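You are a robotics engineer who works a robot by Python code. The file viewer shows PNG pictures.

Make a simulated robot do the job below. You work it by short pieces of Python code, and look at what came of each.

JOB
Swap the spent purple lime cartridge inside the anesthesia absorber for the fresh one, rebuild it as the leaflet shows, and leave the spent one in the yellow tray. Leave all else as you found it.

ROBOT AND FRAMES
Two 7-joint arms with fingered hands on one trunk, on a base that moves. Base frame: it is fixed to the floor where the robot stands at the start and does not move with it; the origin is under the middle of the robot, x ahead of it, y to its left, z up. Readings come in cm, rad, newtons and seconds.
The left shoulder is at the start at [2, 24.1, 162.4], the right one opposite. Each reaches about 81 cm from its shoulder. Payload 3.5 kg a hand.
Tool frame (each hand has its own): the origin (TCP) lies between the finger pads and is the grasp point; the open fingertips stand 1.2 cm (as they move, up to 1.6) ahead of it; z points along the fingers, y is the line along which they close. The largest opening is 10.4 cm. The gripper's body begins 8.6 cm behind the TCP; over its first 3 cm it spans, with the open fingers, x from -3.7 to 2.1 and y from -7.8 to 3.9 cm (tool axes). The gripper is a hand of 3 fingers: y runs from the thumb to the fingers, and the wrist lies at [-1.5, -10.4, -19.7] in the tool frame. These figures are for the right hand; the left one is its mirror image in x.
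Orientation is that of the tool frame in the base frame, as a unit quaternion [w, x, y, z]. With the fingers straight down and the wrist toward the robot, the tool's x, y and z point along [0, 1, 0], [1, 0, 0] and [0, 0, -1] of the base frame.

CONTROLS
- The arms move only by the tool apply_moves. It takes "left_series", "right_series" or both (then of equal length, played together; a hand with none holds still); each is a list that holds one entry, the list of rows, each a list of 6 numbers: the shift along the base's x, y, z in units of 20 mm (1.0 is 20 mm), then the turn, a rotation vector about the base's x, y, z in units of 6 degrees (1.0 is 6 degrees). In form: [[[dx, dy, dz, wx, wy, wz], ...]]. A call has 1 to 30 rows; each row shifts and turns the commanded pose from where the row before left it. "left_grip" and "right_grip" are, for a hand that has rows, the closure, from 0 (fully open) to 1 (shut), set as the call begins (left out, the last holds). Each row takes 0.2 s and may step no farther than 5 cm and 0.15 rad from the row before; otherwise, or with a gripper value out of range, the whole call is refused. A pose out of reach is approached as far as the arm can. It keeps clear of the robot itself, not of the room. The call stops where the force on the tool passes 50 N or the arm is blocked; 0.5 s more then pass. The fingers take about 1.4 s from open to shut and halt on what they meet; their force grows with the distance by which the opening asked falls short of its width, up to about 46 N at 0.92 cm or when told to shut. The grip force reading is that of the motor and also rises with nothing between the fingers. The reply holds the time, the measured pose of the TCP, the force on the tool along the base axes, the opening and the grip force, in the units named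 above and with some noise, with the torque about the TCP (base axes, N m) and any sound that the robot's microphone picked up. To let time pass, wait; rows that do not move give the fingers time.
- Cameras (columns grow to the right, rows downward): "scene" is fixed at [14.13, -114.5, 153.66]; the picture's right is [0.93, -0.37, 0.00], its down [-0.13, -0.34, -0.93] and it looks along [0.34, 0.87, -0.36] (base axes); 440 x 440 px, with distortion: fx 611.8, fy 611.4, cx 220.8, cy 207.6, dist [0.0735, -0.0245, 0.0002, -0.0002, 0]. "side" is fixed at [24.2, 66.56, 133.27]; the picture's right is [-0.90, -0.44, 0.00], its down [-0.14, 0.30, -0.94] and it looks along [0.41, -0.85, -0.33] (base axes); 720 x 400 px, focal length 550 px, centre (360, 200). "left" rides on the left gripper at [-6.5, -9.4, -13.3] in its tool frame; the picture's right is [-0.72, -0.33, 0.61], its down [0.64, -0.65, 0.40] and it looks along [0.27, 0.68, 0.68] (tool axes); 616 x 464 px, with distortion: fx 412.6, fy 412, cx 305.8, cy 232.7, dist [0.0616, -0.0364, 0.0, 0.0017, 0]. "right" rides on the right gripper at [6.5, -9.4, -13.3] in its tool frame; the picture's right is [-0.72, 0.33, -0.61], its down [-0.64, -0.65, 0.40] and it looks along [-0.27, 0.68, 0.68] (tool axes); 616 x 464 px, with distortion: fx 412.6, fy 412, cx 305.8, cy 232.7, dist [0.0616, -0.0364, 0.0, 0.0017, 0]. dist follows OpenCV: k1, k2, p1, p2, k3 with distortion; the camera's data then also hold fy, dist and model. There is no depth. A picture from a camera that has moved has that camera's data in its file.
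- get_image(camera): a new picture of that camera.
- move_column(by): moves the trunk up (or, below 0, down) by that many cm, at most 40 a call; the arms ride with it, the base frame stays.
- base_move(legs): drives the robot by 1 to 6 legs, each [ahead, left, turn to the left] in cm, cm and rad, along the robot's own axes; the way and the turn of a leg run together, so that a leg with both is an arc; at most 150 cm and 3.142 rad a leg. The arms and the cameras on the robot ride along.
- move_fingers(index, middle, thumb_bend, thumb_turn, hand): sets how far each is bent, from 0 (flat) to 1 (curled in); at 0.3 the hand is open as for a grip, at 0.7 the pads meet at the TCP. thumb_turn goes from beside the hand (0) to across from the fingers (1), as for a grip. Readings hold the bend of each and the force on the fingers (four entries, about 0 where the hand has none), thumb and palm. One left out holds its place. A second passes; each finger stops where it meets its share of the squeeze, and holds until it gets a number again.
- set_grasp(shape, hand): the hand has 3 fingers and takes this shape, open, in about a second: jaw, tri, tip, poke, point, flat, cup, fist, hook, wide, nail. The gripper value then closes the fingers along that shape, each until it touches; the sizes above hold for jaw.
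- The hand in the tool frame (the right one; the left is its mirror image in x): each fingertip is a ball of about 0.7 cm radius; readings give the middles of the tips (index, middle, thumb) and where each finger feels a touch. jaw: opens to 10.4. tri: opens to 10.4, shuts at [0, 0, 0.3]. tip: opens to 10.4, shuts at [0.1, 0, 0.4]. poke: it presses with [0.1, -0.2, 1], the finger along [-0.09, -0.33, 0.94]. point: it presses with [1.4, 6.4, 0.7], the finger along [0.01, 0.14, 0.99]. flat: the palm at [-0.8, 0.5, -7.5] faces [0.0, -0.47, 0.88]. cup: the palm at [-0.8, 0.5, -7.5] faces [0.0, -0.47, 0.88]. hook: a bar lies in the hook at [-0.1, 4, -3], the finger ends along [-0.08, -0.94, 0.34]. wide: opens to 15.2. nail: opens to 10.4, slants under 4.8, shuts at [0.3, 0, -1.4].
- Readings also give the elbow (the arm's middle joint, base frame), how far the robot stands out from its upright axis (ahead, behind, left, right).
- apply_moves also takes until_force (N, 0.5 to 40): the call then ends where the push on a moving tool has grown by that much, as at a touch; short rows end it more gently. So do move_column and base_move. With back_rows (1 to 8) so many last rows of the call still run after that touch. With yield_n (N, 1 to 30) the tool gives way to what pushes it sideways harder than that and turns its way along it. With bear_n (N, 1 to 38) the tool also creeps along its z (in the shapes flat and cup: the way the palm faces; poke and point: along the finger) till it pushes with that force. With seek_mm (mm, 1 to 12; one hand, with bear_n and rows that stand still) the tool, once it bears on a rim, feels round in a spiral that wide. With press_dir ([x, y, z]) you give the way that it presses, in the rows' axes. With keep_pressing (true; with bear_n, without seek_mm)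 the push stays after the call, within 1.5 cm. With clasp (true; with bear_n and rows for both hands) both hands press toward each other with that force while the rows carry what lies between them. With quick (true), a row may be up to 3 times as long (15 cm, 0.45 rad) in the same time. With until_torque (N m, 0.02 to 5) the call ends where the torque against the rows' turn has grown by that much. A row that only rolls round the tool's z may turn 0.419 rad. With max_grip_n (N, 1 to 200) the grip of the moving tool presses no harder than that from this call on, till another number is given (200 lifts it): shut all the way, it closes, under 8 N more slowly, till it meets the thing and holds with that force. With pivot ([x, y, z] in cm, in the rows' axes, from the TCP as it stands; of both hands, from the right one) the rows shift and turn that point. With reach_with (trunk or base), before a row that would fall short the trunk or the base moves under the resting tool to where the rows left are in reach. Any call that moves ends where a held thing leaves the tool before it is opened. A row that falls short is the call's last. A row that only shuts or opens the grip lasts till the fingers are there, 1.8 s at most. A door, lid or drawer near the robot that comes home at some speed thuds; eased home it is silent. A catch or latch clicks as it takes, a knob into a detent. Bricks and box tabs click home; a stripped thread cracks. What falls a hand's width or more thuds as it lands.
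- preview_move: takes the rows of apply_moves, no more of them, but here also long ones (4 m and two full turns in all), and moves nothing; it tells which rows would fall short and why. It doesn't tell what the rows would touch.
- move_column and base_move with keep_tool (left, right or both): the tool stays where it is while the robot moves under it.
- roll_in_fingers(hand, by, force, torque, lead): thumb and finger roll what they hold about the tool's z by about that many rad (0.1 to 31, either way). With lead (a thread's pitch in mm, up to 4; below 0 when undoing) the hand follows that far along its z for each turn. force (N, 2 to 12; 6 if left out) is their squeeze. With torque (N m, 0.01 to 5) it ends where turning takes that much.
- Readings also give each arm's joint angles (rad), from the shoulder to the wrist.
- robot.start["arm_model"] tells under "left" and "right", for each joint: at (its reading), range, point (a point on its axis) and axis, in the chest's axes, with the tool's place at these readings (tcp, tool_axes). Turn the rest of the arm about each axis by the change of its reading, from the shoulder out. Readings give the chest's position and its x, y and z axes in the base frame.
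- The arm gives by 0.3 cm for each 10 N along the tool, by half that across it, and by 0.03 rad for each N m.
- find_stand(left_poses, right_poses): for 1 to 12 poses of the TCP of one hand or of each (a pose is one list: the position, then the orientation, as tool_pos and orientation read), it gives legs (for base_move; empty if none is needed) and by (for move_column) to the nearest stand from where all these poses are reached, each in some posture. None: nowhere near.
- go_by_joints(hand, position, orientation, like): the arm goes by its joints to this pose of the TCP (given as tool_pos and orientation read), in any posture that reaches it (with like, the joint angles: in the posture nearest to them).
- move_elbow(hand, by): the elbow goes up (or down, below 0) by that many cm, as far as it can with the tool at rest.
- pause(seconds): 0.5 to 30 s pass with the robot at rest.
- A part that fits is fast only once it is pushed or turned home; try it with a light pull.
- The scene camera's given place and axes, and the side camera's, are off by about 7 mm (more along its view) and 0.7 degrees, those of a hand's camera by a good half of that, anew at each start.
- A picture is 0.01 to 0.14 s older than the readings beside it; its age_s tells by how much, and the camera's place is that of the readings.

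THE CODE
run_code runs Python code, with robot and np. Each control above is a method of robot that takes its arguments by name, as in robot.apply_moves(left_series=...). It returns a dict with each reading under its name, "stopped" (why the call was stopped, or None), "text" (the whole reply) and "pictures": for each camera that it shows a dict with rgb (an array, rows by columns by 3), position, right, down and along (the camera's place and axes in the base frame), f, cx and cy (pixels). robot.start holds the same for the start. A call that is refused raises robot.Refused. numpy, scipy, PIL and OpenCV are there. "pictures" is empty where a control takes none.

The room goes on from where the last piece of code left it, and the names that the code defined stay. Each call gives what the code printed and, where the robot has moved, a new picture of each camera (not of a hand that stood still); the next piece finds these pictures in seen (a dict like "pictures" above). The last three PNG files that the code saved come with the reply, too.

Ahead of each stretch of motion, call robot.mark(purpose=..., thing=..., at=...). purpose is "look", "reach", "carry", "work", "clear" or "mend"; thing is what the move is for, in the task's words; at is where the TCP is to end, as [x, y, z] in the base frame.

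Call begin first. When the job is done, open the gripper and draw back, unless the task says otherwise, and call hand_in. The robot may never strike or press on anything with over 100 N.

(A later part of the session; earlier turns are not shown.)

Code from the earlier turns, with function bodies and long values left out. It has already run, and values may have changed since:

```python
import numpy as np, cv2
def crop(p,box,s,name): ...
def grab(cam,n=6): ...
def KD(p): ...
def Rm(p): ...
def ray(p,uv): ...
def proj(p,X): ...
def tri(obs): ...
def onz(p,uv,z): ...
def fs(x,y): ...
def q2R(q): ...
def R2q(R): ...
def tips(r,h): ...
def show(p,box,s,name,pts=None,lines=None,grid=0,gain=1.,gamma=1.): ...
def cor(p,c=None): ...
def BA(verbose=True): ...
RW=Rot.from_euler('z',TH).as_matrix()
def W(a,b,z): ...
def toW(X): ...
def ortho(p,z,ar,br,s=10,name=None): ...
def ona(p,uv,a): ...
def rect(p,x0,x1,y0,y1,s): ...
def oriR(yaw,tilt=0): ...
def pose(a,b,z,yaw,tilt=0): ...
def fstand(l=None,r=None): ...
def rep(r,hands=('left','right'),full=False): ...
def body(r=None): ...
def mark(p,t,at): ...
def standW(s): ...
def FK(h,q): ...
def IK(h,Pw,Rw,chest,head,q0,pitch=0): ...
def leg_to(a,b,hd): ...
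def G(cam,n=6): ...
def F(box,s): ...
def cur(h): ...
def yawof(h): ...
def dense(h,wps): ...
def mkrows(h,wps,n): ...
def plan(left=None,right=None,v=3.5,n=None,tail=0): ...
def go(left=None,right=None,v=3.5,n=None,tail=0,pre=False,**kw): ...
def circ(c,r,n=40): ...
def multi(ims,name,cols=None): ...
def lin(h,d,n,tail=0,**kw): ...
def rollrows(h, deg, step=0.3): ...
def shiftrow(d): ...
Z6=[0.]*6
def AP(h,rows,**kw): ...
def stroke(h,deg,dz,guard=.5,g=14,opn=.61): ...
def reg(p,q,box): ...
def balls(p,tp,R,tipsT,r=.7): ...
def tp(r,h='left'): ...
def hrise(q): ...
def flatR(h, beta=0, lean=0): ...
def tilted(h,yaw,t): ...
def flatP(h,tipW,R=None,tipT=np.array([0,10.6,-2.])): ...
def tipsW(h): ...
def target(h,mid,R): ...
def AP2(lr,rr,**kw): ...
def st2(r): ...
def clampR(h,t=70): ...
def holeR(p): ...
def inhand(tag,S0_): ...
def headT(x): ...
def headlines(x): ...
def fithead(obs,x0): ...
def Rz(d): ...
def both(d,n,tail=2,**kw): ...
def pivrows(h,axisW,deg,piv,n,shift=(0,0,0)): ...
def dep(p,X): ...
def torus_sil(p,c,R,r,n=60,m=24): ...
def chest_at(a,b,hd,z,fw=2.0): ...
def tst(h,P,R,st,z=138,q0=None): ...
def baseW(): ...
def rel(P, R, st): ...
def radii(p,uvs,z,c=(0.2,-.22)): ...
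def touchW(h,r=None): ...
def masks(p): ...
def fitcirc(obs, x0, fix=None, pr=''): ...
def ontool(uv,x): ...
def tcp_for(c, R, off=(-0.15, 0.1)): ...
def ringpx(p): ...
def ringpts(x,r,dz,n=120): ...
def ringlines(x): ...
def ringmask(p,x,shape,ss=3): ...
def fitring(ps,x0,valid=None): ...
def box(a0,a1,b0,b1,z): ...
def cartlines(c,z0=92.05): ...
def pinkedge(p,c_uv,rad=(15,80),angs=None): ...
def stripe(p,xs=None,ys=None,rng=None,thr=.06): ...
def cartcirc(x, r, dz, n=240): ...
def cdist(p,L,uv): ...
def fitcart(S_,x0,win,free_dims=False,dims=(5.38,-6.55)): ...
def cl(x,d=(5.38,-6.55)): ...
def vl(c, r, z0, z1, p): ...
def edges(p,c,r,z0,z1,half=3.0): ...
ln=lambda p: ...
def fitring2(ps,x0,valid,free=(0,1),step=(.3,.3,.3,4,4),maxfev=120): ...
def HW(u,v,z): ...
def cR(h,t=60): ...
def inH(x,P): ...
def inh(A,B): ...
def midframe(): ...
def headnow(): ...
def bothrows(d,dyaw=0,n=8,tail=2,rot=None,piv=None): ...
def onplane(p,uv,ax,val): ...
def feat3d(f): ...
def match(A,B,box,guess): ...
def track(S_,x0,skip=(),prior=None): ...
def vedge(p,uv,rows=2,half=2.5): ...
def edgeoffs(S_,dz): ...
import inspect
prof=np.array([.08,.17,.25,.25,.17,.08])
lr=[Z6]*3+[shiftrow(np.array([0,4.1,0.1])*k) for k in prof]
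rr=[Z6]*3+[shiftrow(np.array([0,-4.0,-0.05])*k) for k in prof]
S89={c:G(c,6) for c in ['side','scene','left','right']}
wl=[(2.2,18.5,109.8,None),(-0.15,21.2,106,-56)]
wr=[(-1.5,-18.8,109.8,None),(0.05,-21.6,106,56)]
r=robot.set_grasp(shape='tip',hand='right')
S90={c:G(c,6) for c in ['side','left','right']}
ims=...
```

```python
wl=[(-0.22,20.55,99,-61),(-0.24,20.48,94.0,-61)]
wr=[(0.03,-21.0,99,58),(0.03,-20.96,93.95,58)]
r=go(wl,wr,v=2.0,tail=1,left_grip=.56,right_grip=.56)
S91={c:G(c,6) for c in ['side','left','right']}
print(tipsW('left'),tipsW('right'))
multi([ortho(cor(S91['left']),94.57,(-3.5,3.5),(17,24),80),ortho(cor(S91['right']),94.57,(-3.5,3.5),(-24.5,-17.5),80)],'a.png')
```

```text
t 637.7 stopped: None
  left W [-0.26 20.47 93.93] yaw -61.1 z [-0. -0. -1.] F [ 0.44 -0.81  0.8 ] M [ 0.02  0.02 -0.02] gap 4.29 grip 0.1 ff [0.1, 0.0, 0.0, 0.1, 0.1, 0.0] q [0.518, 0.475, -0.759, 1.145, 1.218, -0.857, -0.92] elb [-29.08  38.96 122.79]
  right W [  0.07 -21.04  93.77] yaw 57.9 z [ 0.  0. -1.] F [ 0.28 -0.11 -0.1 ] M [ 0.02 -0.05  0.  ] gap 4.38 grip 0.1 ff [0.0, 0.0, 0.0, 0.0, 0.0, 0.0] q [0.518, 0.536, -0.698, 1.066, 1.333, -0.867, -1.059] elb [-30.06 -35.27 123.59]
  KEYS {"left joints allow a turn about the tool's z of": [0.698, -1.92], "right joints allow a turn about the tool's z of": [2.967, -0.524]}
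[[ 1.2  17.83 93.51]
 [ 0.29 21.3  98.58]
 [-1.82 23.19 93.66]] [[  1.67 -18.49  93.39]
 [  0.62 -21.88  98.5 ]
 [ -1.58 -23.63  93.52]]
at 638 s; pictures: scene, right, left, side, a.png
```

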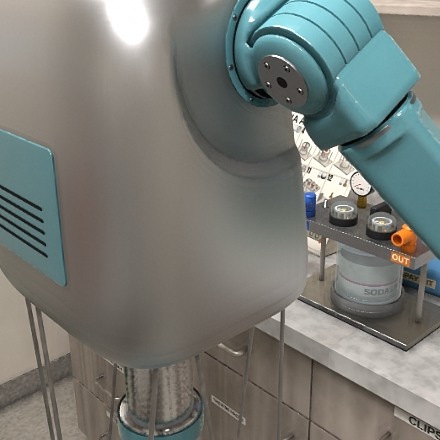

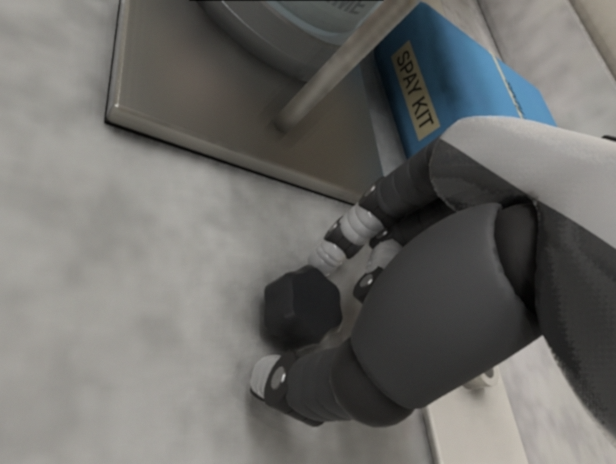

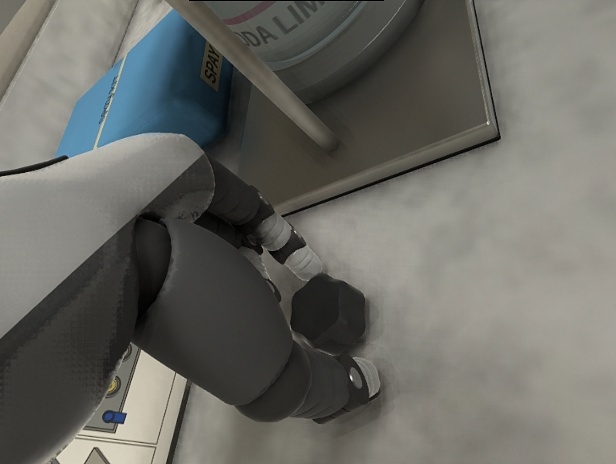

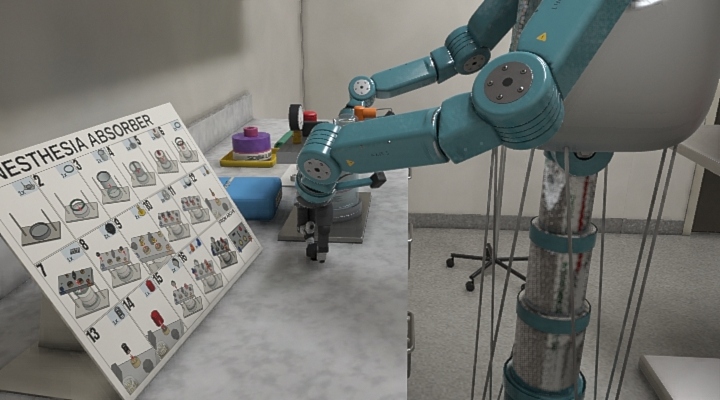

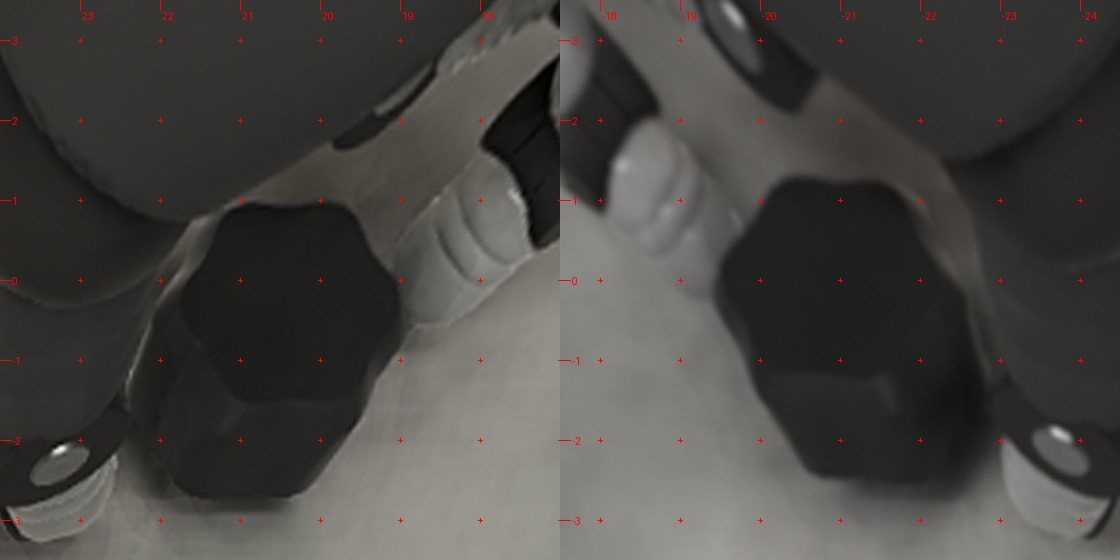

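```python
r=AP2([Z6]*4,[Z6]*4,left_grip=1.,right_grip=1.,max_grip_n=14)
for h in ('left','right'): print(r[h+'_finger_gap'],r[h+'_grip_force']); tp(r,h)
S92={c:G(c,6) for c in ['side','left','right']}
multi([show(S92['left'],(260,230,400,390),5,None,gamma=.6),show(S92['right'],(230,230,370,390),5,None,gamma=.6)],'a.png')
multi([ortho(cor(S92['left']),94.57,(-3.5,3.5),(17,24),80),ortho(cor(S92['right']),94.57,(-3.5,3.5),(-24.5,-17.5),80)],'b.png')
```

```text
t639.8  {}
   left [-0.25 20.45 93.94] z [-0. -0. -1.] F [ 0.07  0.01 -0.13] ff [7.1, 0.0] tips [ 0.68 18.79 93.57] [ 0.33 21.25 99.65] touch [ 0.52 19.19 93.52] [-1.12 21.89 93.64]
   right [  0.08 -21.03  93.78] z [ 0.  0. -1.] F [0.04 0.12 0.03] ff [12.0, 0.0] tips [  1.   -19.52  93.38] [  0.62 -21.7   99.35] touch [  0.89 -19.84  93.46] [ -1.01 -22.47  93.48]
2.48 6.2
    tips [[0.01, 1.91, 0.37], [0.88, -0.42, -5.71], [-0.01, -2.22, 0.37]] ff [7.1, 0.0, 0.0, 0.0, 7.1, 0.0] touch [[0.07, 1.48, 0.42], None, [-0.07, -1.68, 0.3]] mean [ 0.07  0.01 -0.13]
2.79 14.5
    tips [[0.02, 1.77, 0.41], [-0.81, -0.26, -5.57], [0.09, -2.26, 0.34]] ff [12.0, 0.0, 0.0, 0.0, 11.9, 0.0] touch [[-0.05, 1.44, 0.33], None, [0.16, -1.8, 0.29]] mean [0.04 0.12 0.03]
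at 640 s; pictures: scene, right, left, side, a.png, b.png
```

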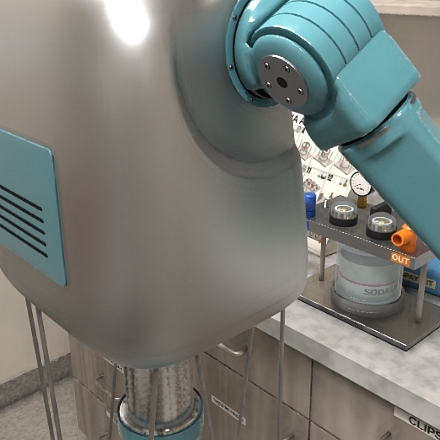

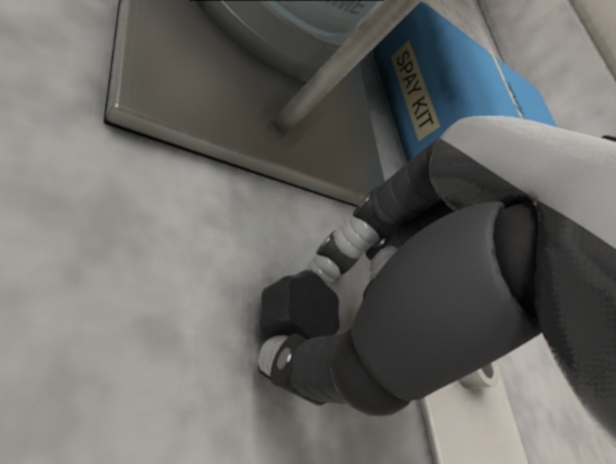

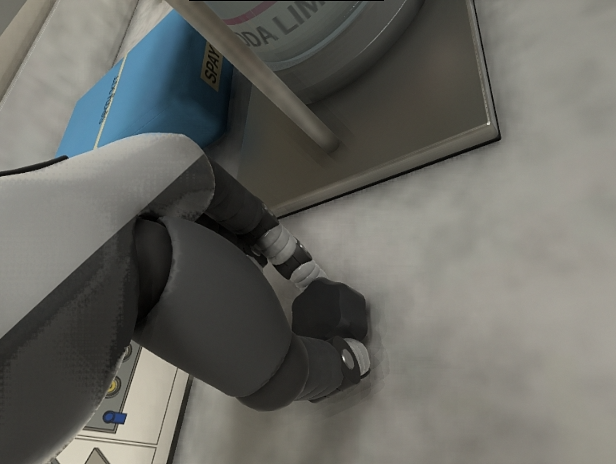

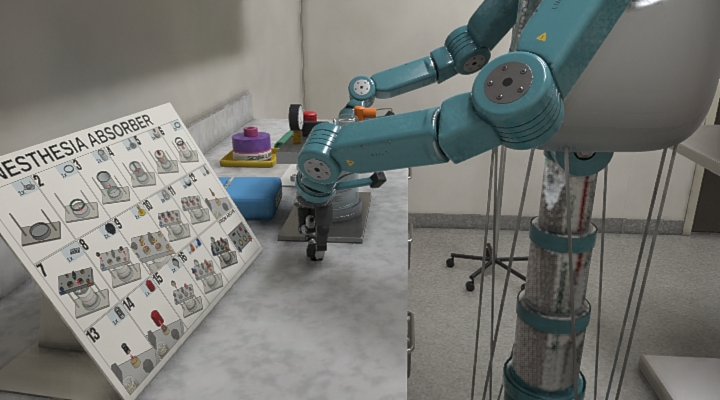

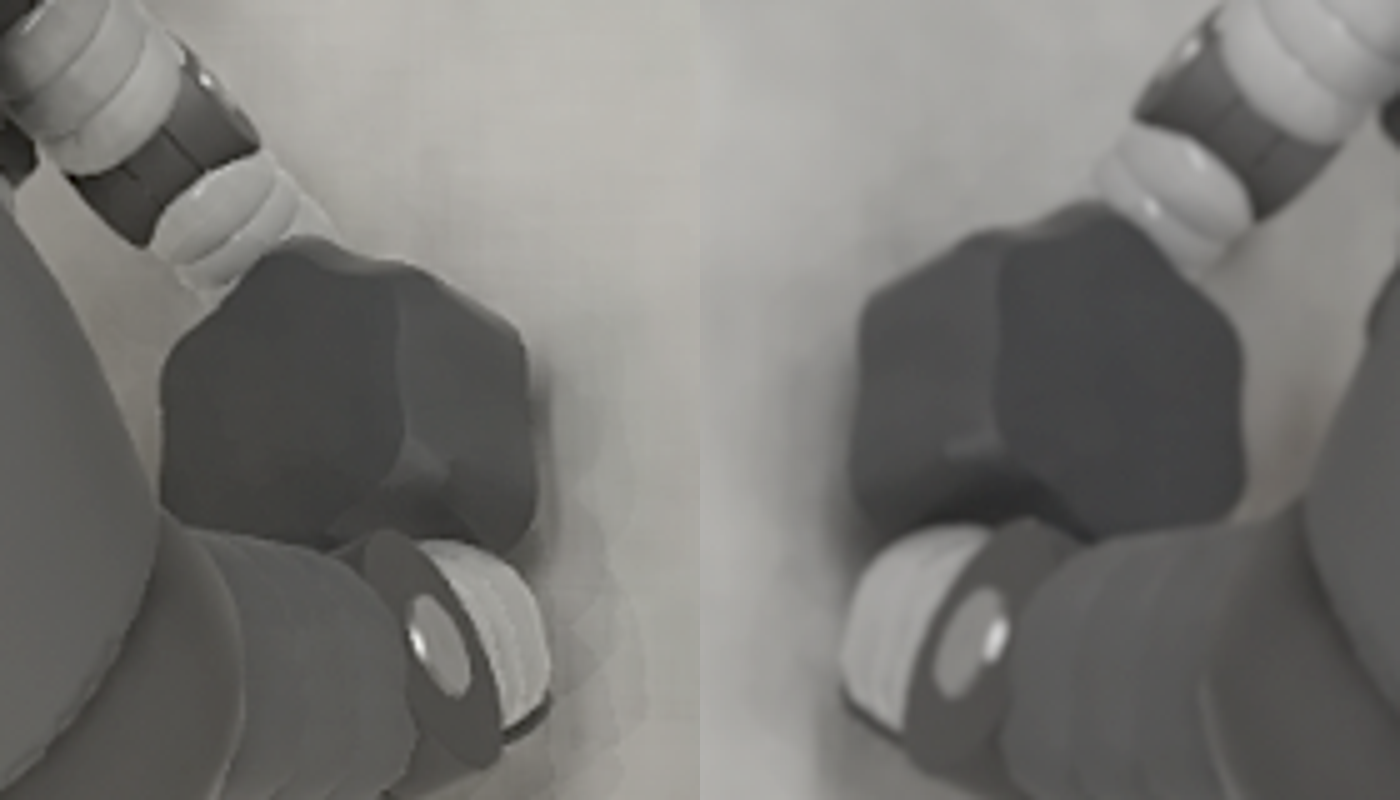

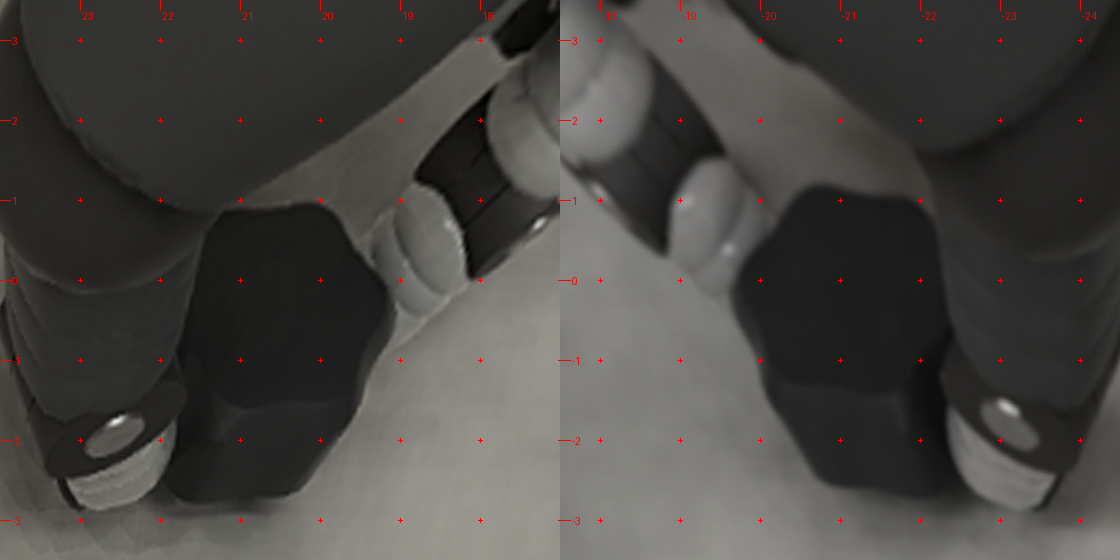

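```python
NOFF={'left':np.array([0,-0.155,0]),'right':np.array([0.055,-0.245,0])}
ROD={'left':np.array([0.18,10.62]),'right':np.array([0.18,-11.02])}
def tcp_for(h,yaw,z):
    o=(oriR(yaw)@NOFF[h])@RW
    return (ROD[h][0]-o[0],ROD[h][1]-o[1],z,yaw)
wl=[(-0.24,20.5,101,-55),(0,19.6,110.5,-22),(0.3,15,114.2,8),tcp_for('left',25,113.5)]
wr=[(0.07,-21.0,101,64),(0.05,-20.1,110.5,100),(0.0,-15.4,114.1,136),tcp_for('right',155,113.35)]
print(wl[-1],wr[-1])
a=plan(wl,wr,v=3.4)
print(len(a['left_series'][0]))
print(robot.preview_move(**a)['text'])
def turnrows(h,deg,dz=0,step=.28,n=None):
    # turn about the rod's axis; deg>0 anticlockwise from above
    n=n or int(np.ceil(abs(np.radians(deg))/step))+1
    v=np.minimum(1,np.minimum(np.arange(n)+.9,n-np.arange(n)-.1)/2); v=v/v.sum()
    return [[0.,0.,float(dz*k/2),0.,0.,float(deg*k/6)] for k in v]
b={k:[[[float(x) for x in rw] for rw in v[0]][::1]] for k,v in a.items()}
```

```text
(np.float64(0.32047770699068073), np.float64(10.685505830569808), 113.5, 25) (np.float64(-0.01880140342824077), np.float64(-10.866611597586513), 113.35, 155)
19
every row is in reach
left fingertips at the last pose, as now bent (base frame): [[75.1, -16.2, 113.1], [72.9, -17.3, 119.2], [72.3, -19.2, 113.2]]
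right fingertips at the last pose, as now bent (base frame): [[79.5, -37.6, 113.0], [81.7, -36.9, 119.1], [83.6, -38.0, 113.1]]
at 640 s; pictures: scene, side
```

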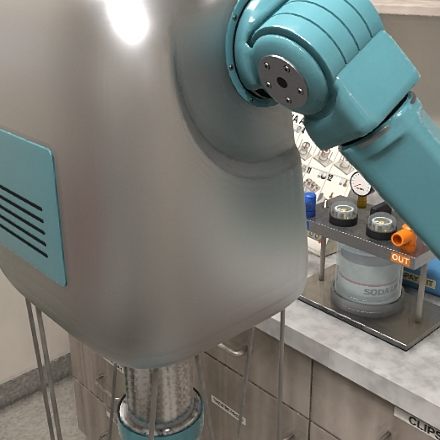

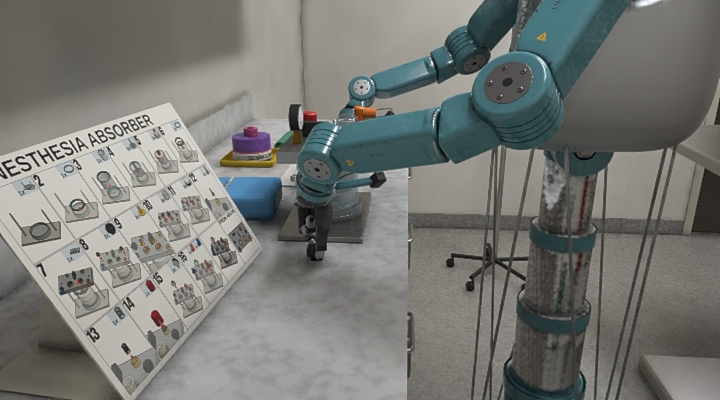

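```python
mark('carry','head nuts',W(*tcp_for('left',25,111.6)[:3]))
r=go(wl,wr,v=3.2,tail=2)
for h in ('left','right'): tp(r,h)
S93={c:G(c,6) for c in ['side','scene','left','right']}
def rodl(h): return [np.array([W(*ROD[h],z) for z in (109.03,114.2)]),circ((*ROD[h],109.03),.55),circ((*ROD[h],110.75),.4)]
def nutl(h,zb):
    p,R=cur(h); c=p+(R@NOFF[h])@RW
    return [circ((c[0],c[1],p[2]-zb+2.52),1.5)]
ZB={'left':1.89,'right':1.73}
multi([show(cor(S93['left']),(260,230,420,410),4.4,None,gamma=.6,lines=rodl('left')+nutl('left',ZB['left'])),show(cor(S93['right']),(200,230,360,410),4.4,None,gamma=.6,lines=rodl('right')+nutl('right',ZB['right']))],'a.png')
multi([show(cor(S93['side']),(280,80,380,170),7,None,lines=rodl('left')),show(cor(S93['scene']),(290,150,440,270),5,None,lines=rodl('left')+rodl('right'))],'b.png')
```

```text
t 644.4 stopped: None
  left W [  0.19  10.61 113.47] yaw 25.0 z [-0.  0. -1.] F [0.06 1.26 0.  ] M [ 0.01 -0.01  0.  ] gap 2.55 grip 6.1 ff [6.1, 0.0, 0.1, 0.0, 6.1, 0.1] q [0.592, 0.086, -0.778, 1.745, -0.143, -1.855, 1.11] elb [-26.39  27.47 122.14]
  right W [  0.1  -10.87 113.46] yaw 155.4 z [ 0.01 -0.   -1.  ] F [-0.35 -0.62  1.1 ] M [-0.01 -0.04 -0.01] gap 2.72 grip 13.1 ff [12.1, 0.0, 0.0, 0.0, 12.1, 0.0] q [1.203, 0.131, -1.068, 0.641, 1.494, -1.929, -2.213] elb [-16.02 -22.79 136.25]
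  KEYS {'left_mean force': [0.55, 0.39, -0.29], 'left_touch': [[0.14, 1.51, 0.37], None, [-0.08, -1.68, 0.3]], 'right_mean force': [0.02, -0.21, -0.52], 'right_touch': [[-0.06, 1.46, 0.44], None, [0.05, -1.66, 0.23]], "left joints allow a turn about the tool's z of": [3.142, -0.349], "right joints allow a turn about the tool's z of": [3.491, -0.873]}
    tips [[0.01, 1.91, 0.37], [0.92, -0.28, -5.92], [-0.08, -2.2, 0.32]] ff [6.1, 0.0, 0.1, 0.0, 6.1, 0.1] touch [[0.14, 1.51, 0.37], None, [-0.08, -1.68, 0.3]] mean [ 0.65  0.16 -0.29]
    tips [[0.02, 1.77, 0.41], [-0.9, -0.33, -5.85], [0.01, -2.19, 0.23]] ff [12.1, 0.0, 0.0, 0.0, 12.1, 0.0] touch [[-0.06, 1.46, 0.44], None, [0.05, -1.66, 0.23]] mean [-0.06 -0.2  -0.52]
at 644 s; pictures: scene, right, left, side, a.png, b.png
```

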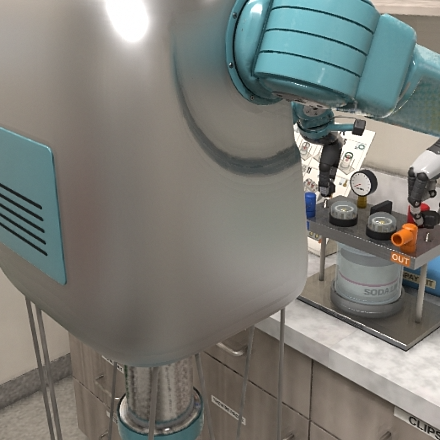

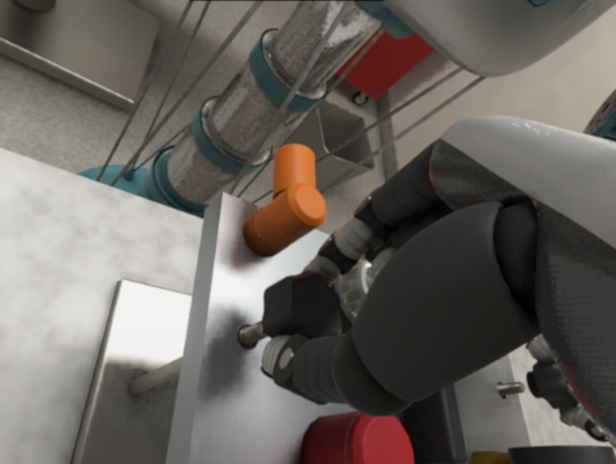

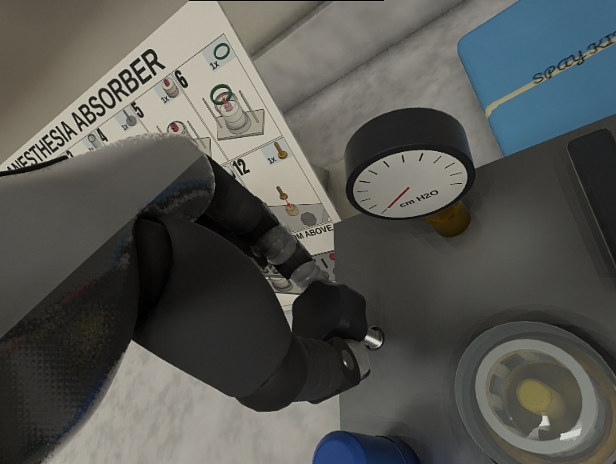

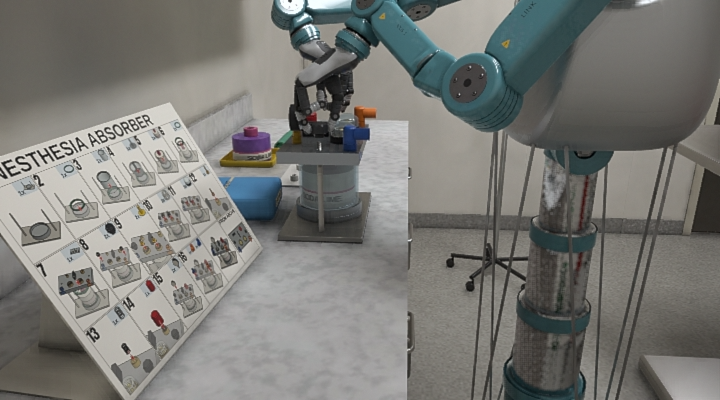

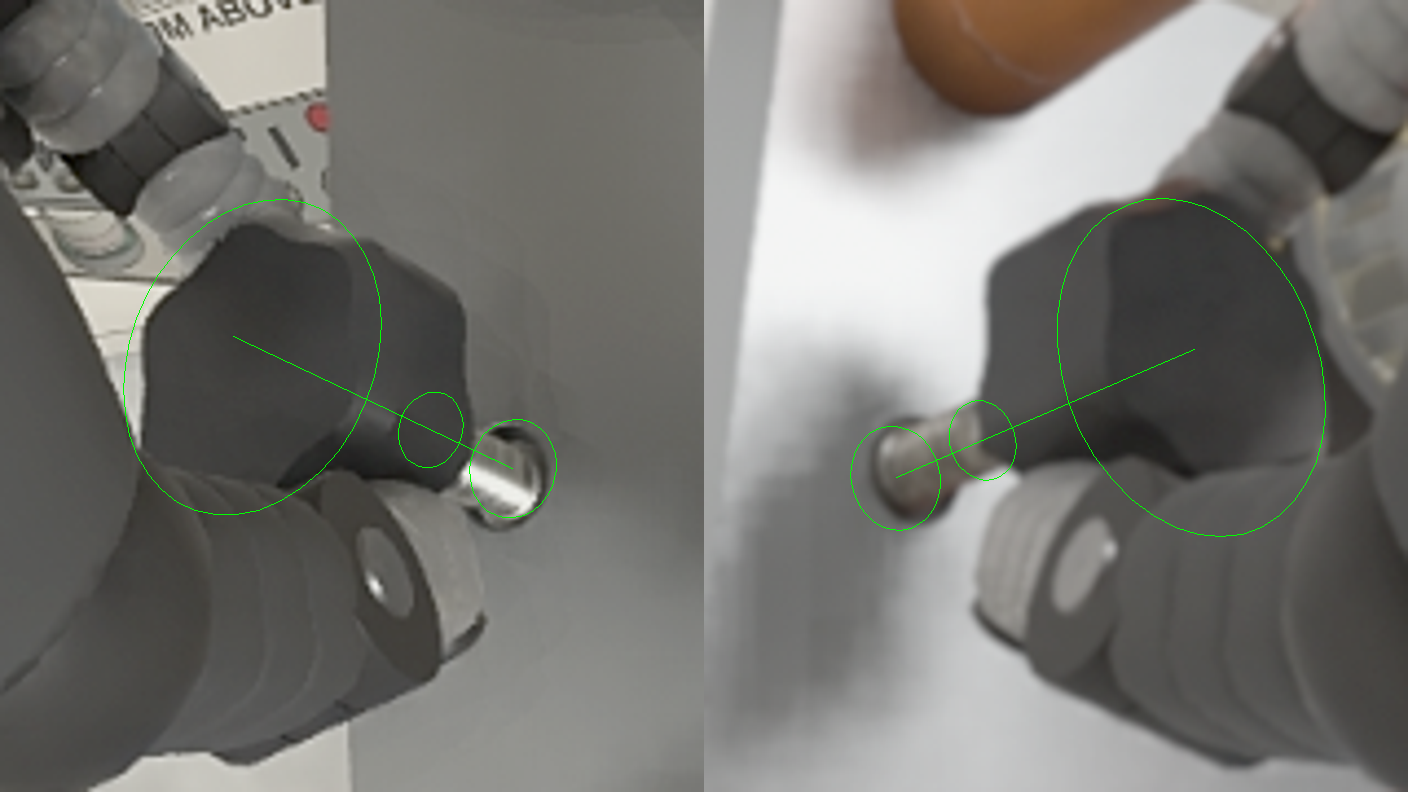

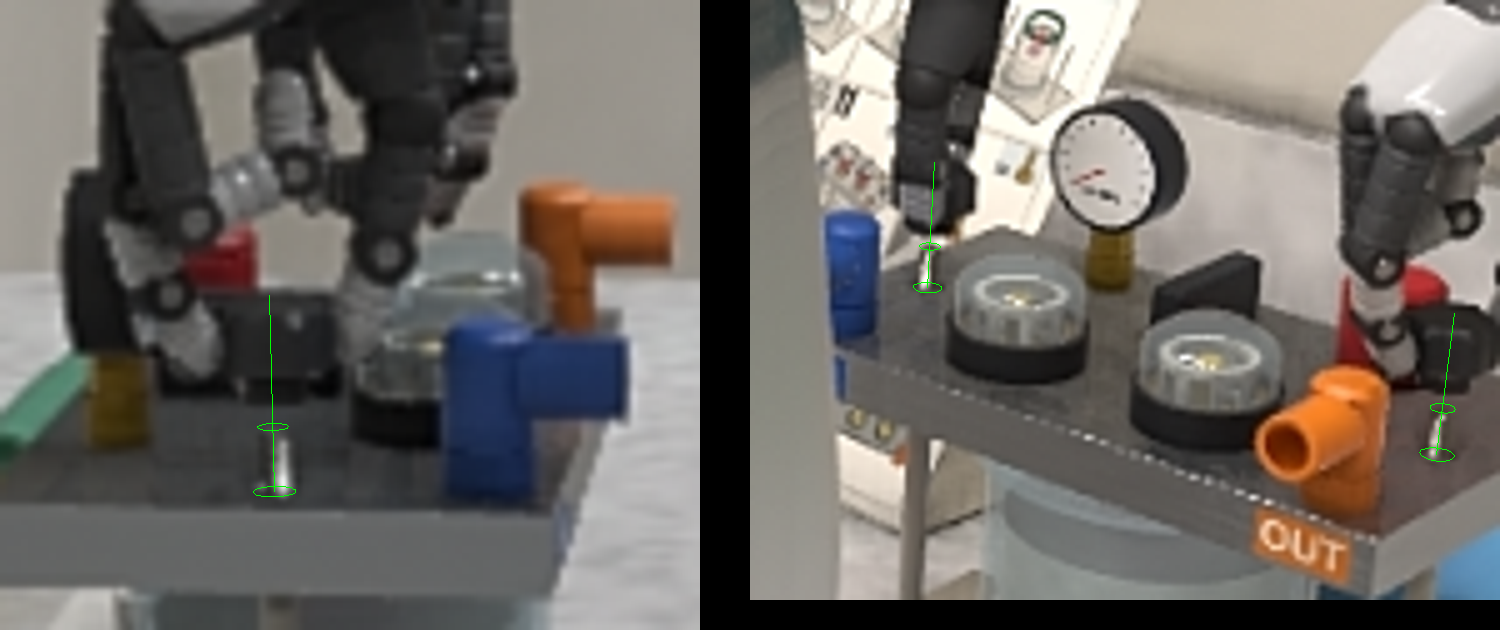

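```python
def g(p,gm=.55):
    q=dict(cor(p)); q['rgb']=(255*(p['rgb']/255.)**gm).astype(np.uint8); return q
zl=cur('left')[0][2]-1.89+2.52; zr=cur('right')[0][2]-1.73+2.52
multi([ortho(g(S93['left']),zl,(-2,2.4),(8.4,12.8),100),ortho(g(S93['left']),109.05,(-2,2.4),(8.4,12.8),100),ortho(g(S93['right']),zr,(-2,2.4),(-13.2,-8.8),100),ortho(g(S93['right']),109.05,(-2,2.4),(-13.2,-8.8),100)],'a.png',2)
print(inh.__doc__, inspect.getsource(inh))
print(reg(S92['left'],S93['left'],(300,290,355,335)),reg(S92['right'],S93['right'],(272,285,335,330)))
```

```text
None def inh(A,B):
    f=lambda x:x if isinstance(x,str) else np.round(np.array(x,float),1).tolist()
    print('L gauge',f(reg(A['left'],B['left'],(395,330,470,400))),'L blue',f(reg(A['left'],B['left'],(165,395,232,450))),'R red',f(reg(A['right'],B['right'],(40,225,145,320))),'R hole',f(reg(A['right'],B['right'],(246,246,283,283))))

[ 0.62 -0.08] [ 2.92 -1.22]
at 644 s; pictures: a.png
```

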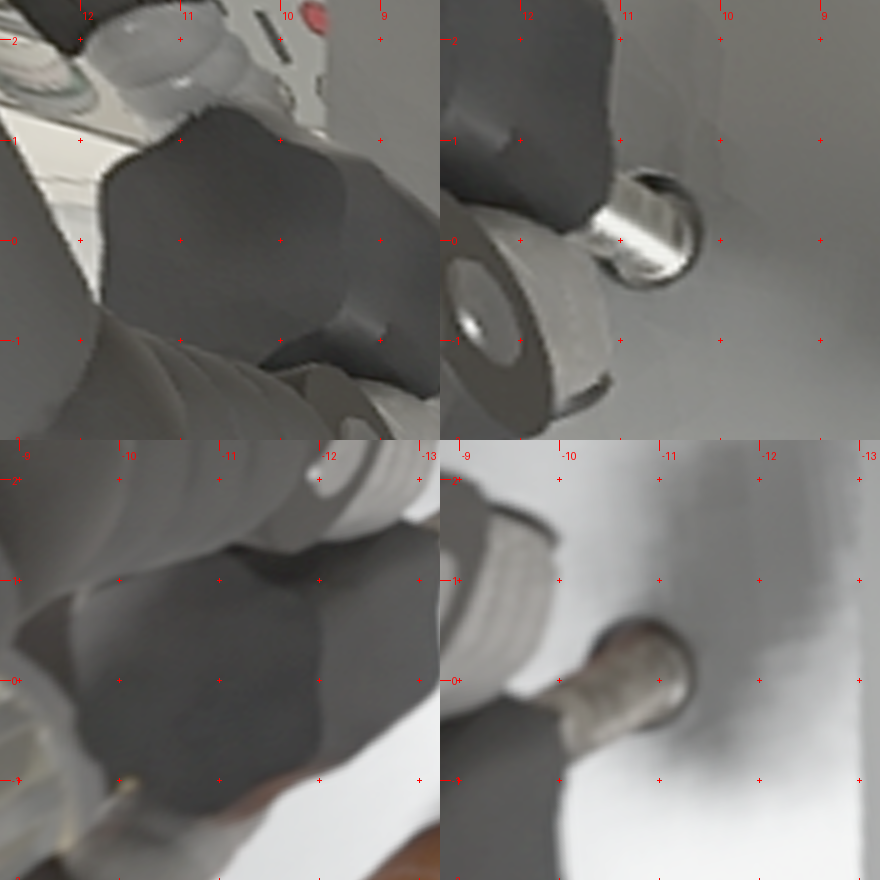

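```python
multi([show(S92['right'],(245,260,365,370),5,None,gamma=.5,grid=10),show(S93['right'],(245,260,365,370),5,None,gamma=.5,grid=10),show(S92['left'],(275,260,395,370),5,None,gamma=.5,grid=10),show(S93['left'],(275,260,395,370),5,None,gamma=.5,grid=10)],'a.png',2)
```

```text
at 644 s; pictures: a.png
```

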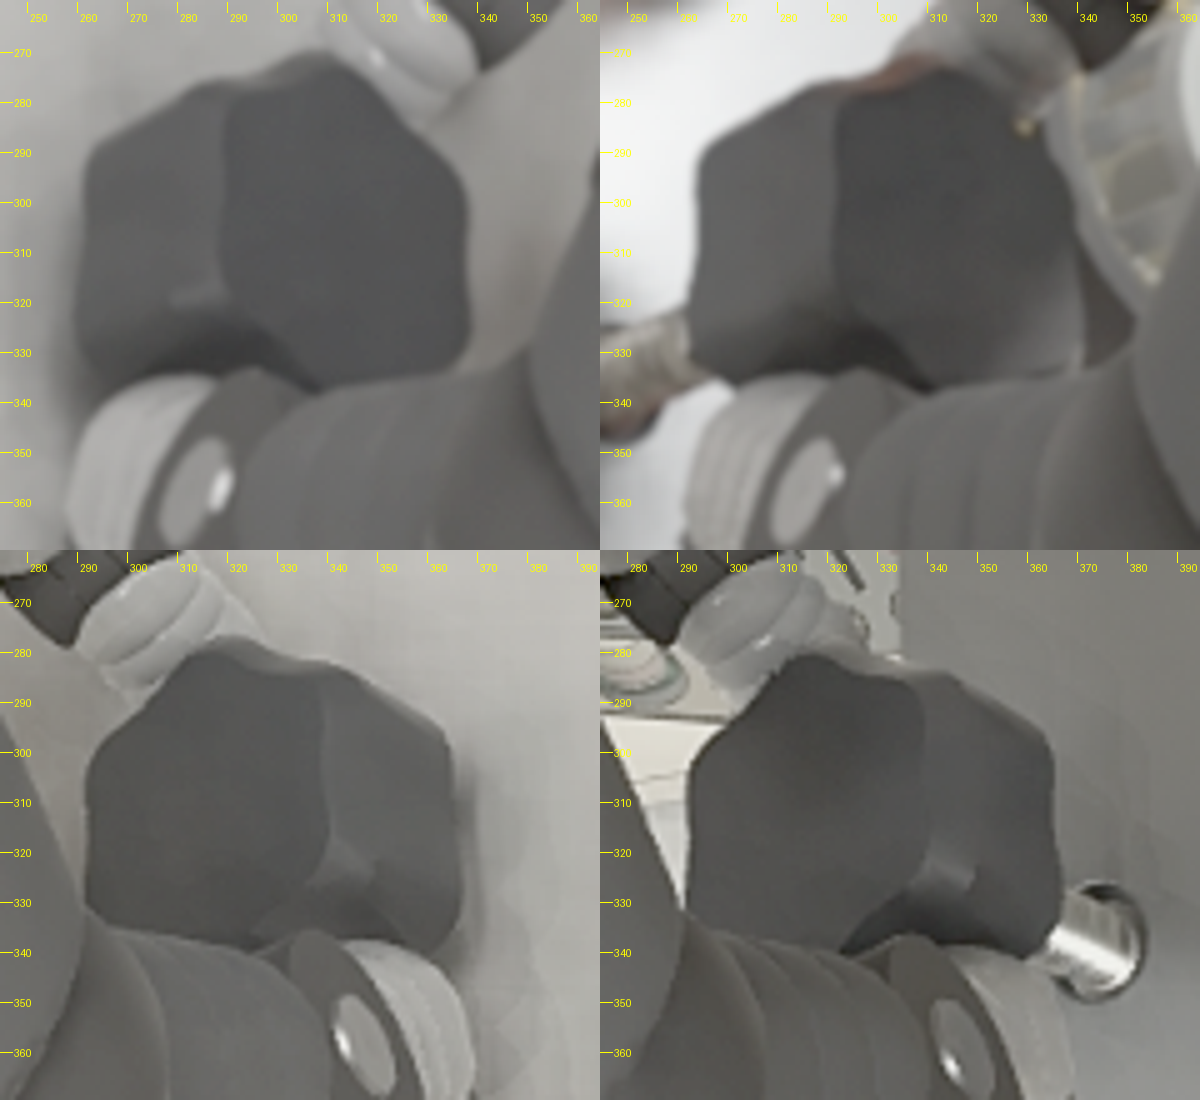

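```python
lr=[shiftrow((0.14,0.12,-0.3)),shiftrow((0,0,-0.3))]+[shiftrow((0,0,-0.25))]*6+[Z6]*2
rr=[shiftrow((0,0,-0.3)),shiftrow((0,0,-0.3))]+[shiftrow((0,0,-0.27))]*6+[Z6]*2
r=AP2(lr,rr,until_force=3)
for h in ('left','right'): tp(r,h)
S94={c:G(c,6) for c in ['side','scene','left','right']}
multi([show(S94['right'],(225,250,365,380),5,None,gamma=.5,grid=10),show(S94['left'],(275,250,415,380),5,None,gamma=.5,grid=10)],'a.png',2)
multi([show(cor(S94['side']),(280,80,380,170),7,None,lines=rodl('left')),show(cor(S94['scene']),(290,150,440,270),5,None,lines=rodl('left')+rodl('right'))],'b.png')
```

```text
t646.1 stopped in row 6 (left hand): the force on the tool changed by as much as was asked; the commanded pose now lies on the row's line, as far along as the tool got {'stopped in row 6 (left hand)': "the force on the tool changed by as much as was asked; the commanded pose now lies on the row's line, as far along as the tool got"}
   left [  0.42  10.77 112.54] z [-0.  0. -1.] F [-0.8  -0.12  0.6 ] ff [8.8, 0.0] tips [  2.15  11.58 112.17] [ -0.22  11.47 118.46] touch [  1.67  11.32 112.17] [ -1.07  10.04 112.31]
   right [ -0.06 -10.83 112.31] z [ 0.01 -0.   -1.  ] F [ 0.12 -0.8  -0.3 ] ff [12.1, 0.0] tips [ -1.68 -10.11 111.89] [  0.58 -10.13 118.16] touch [ -1.23 -10.15 111.93] [  1.53 -11.53 112.13]
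    tips [[0.01, 1.91, 0.37], [0.92, -0.28, -5.92], [0.08, -2.18, 0.32]] ff [8.8, 0.0, 0.0, 0.0, 9.5, 0.0] touch [[-0.02, 1.36, 0.37], None, [-0.03, -1.66, 0.23]] mean [0. 0. 0.]
    tips [[0.02, 1.77, 0.41], [-0.9, -0.33, -5.85], [0.01, -2.19, 0.23]] ff [12.1, 0.0, 0.1, 0.0, 12.2, 0.1] touch [[-0.13, 1.35, 0.37], None, [-0.03, -1.74, 0.19]] mean [0. 0. 0.]
at 646 s; pictures: scene, right, left, side, a.png, b.png
```

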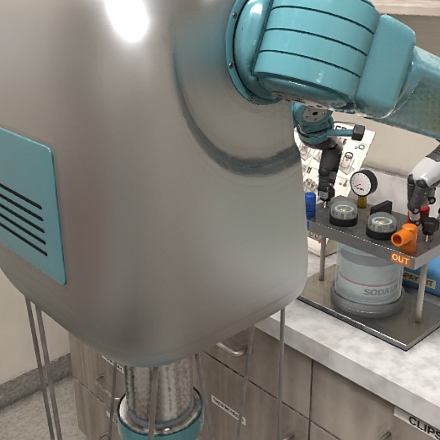

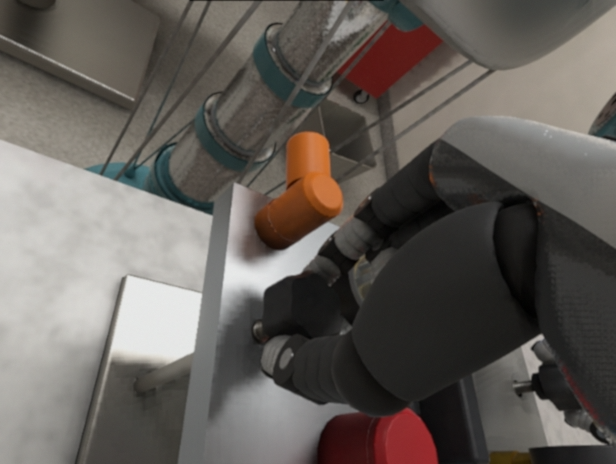

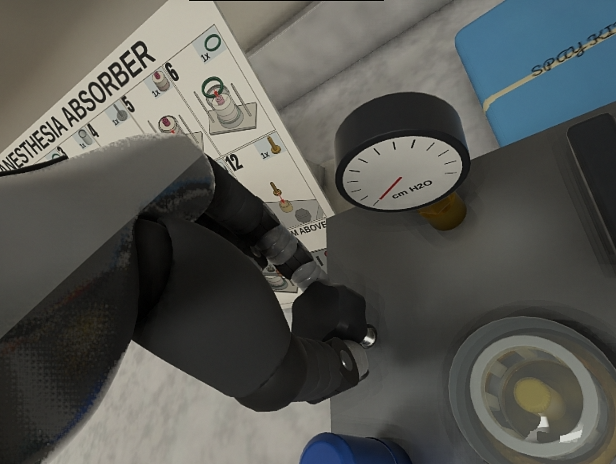

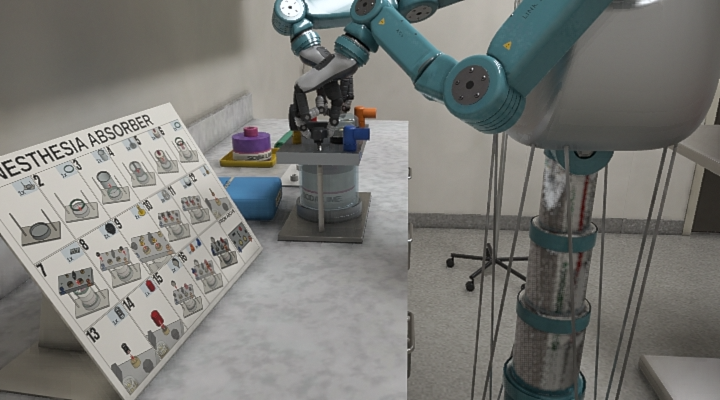

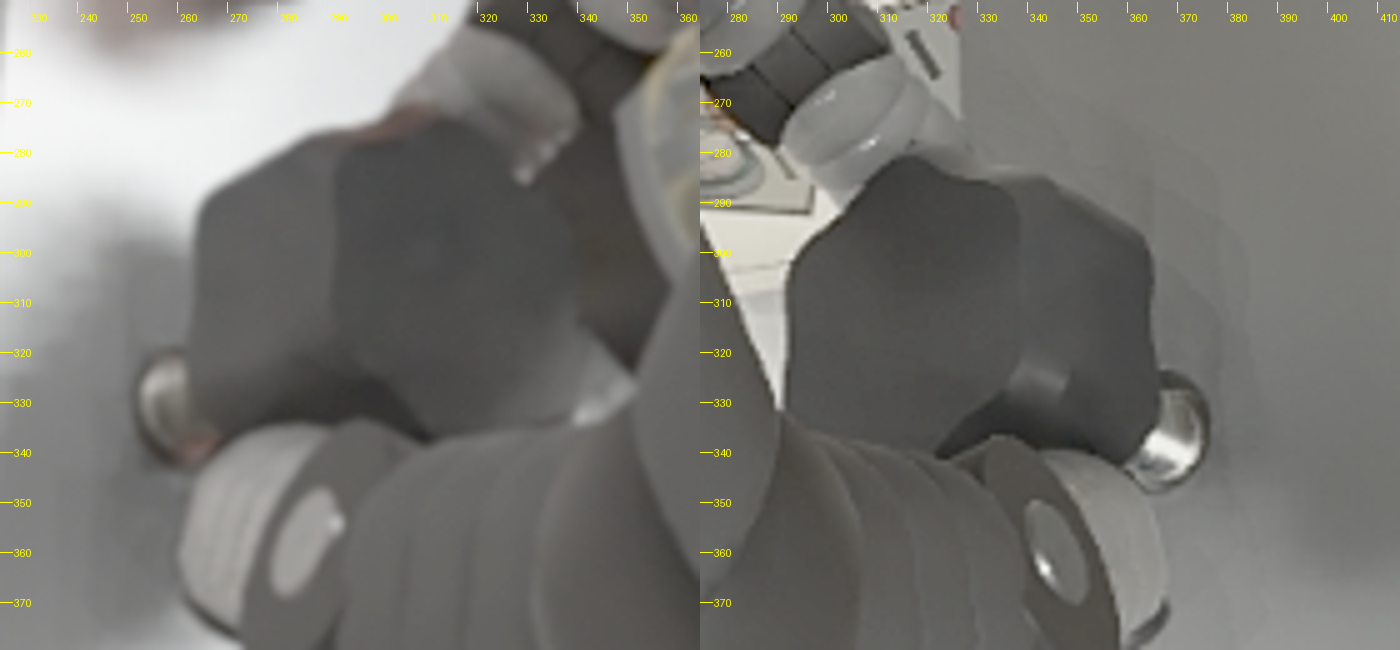

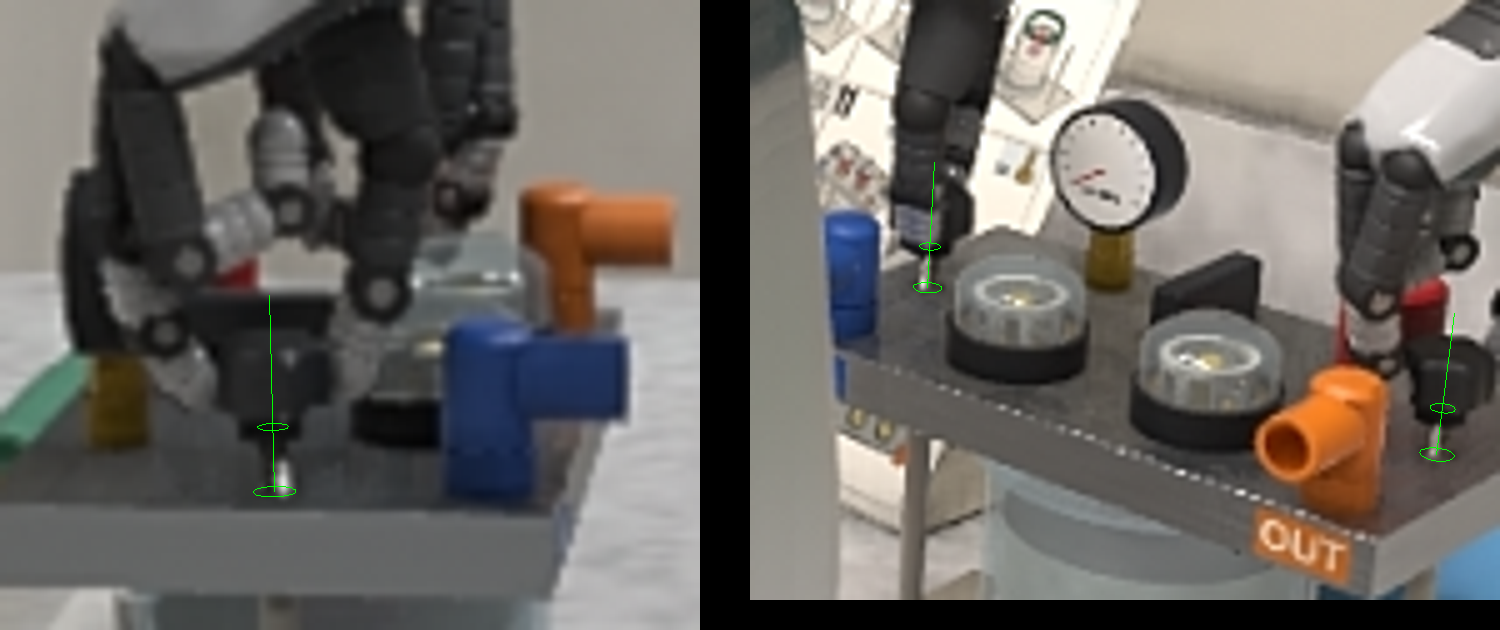

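```python
zl=cur('left')[0][2]-1.89+2.52; zr=cur('right')[0][2]-1.73+2.52
multi([ortho(g(S94['left']),zl,(-2,2.4),(8.4,12.8),100),ortho(g(S94['left']),109.05,(-2,2.4),(8.4,12.8),100),ortho(g(S94['right']),zr,(-2,2.4),(-13.2,-8.8),100),ortho(g(S94['right']),109.05,(-2,2.4),(-13.2,-8.8),100)],'a.png',2)
sdd=G('side',24)
multi([show(sdd,(304,118,334,158),20,None,gamma=.6,grid=2),show(S93['side'],(304,118,334,158),20,None,gamma=.6,grid=2)],'b.png')
```

```text
at 646 s; pictures: a.png, b.png
```

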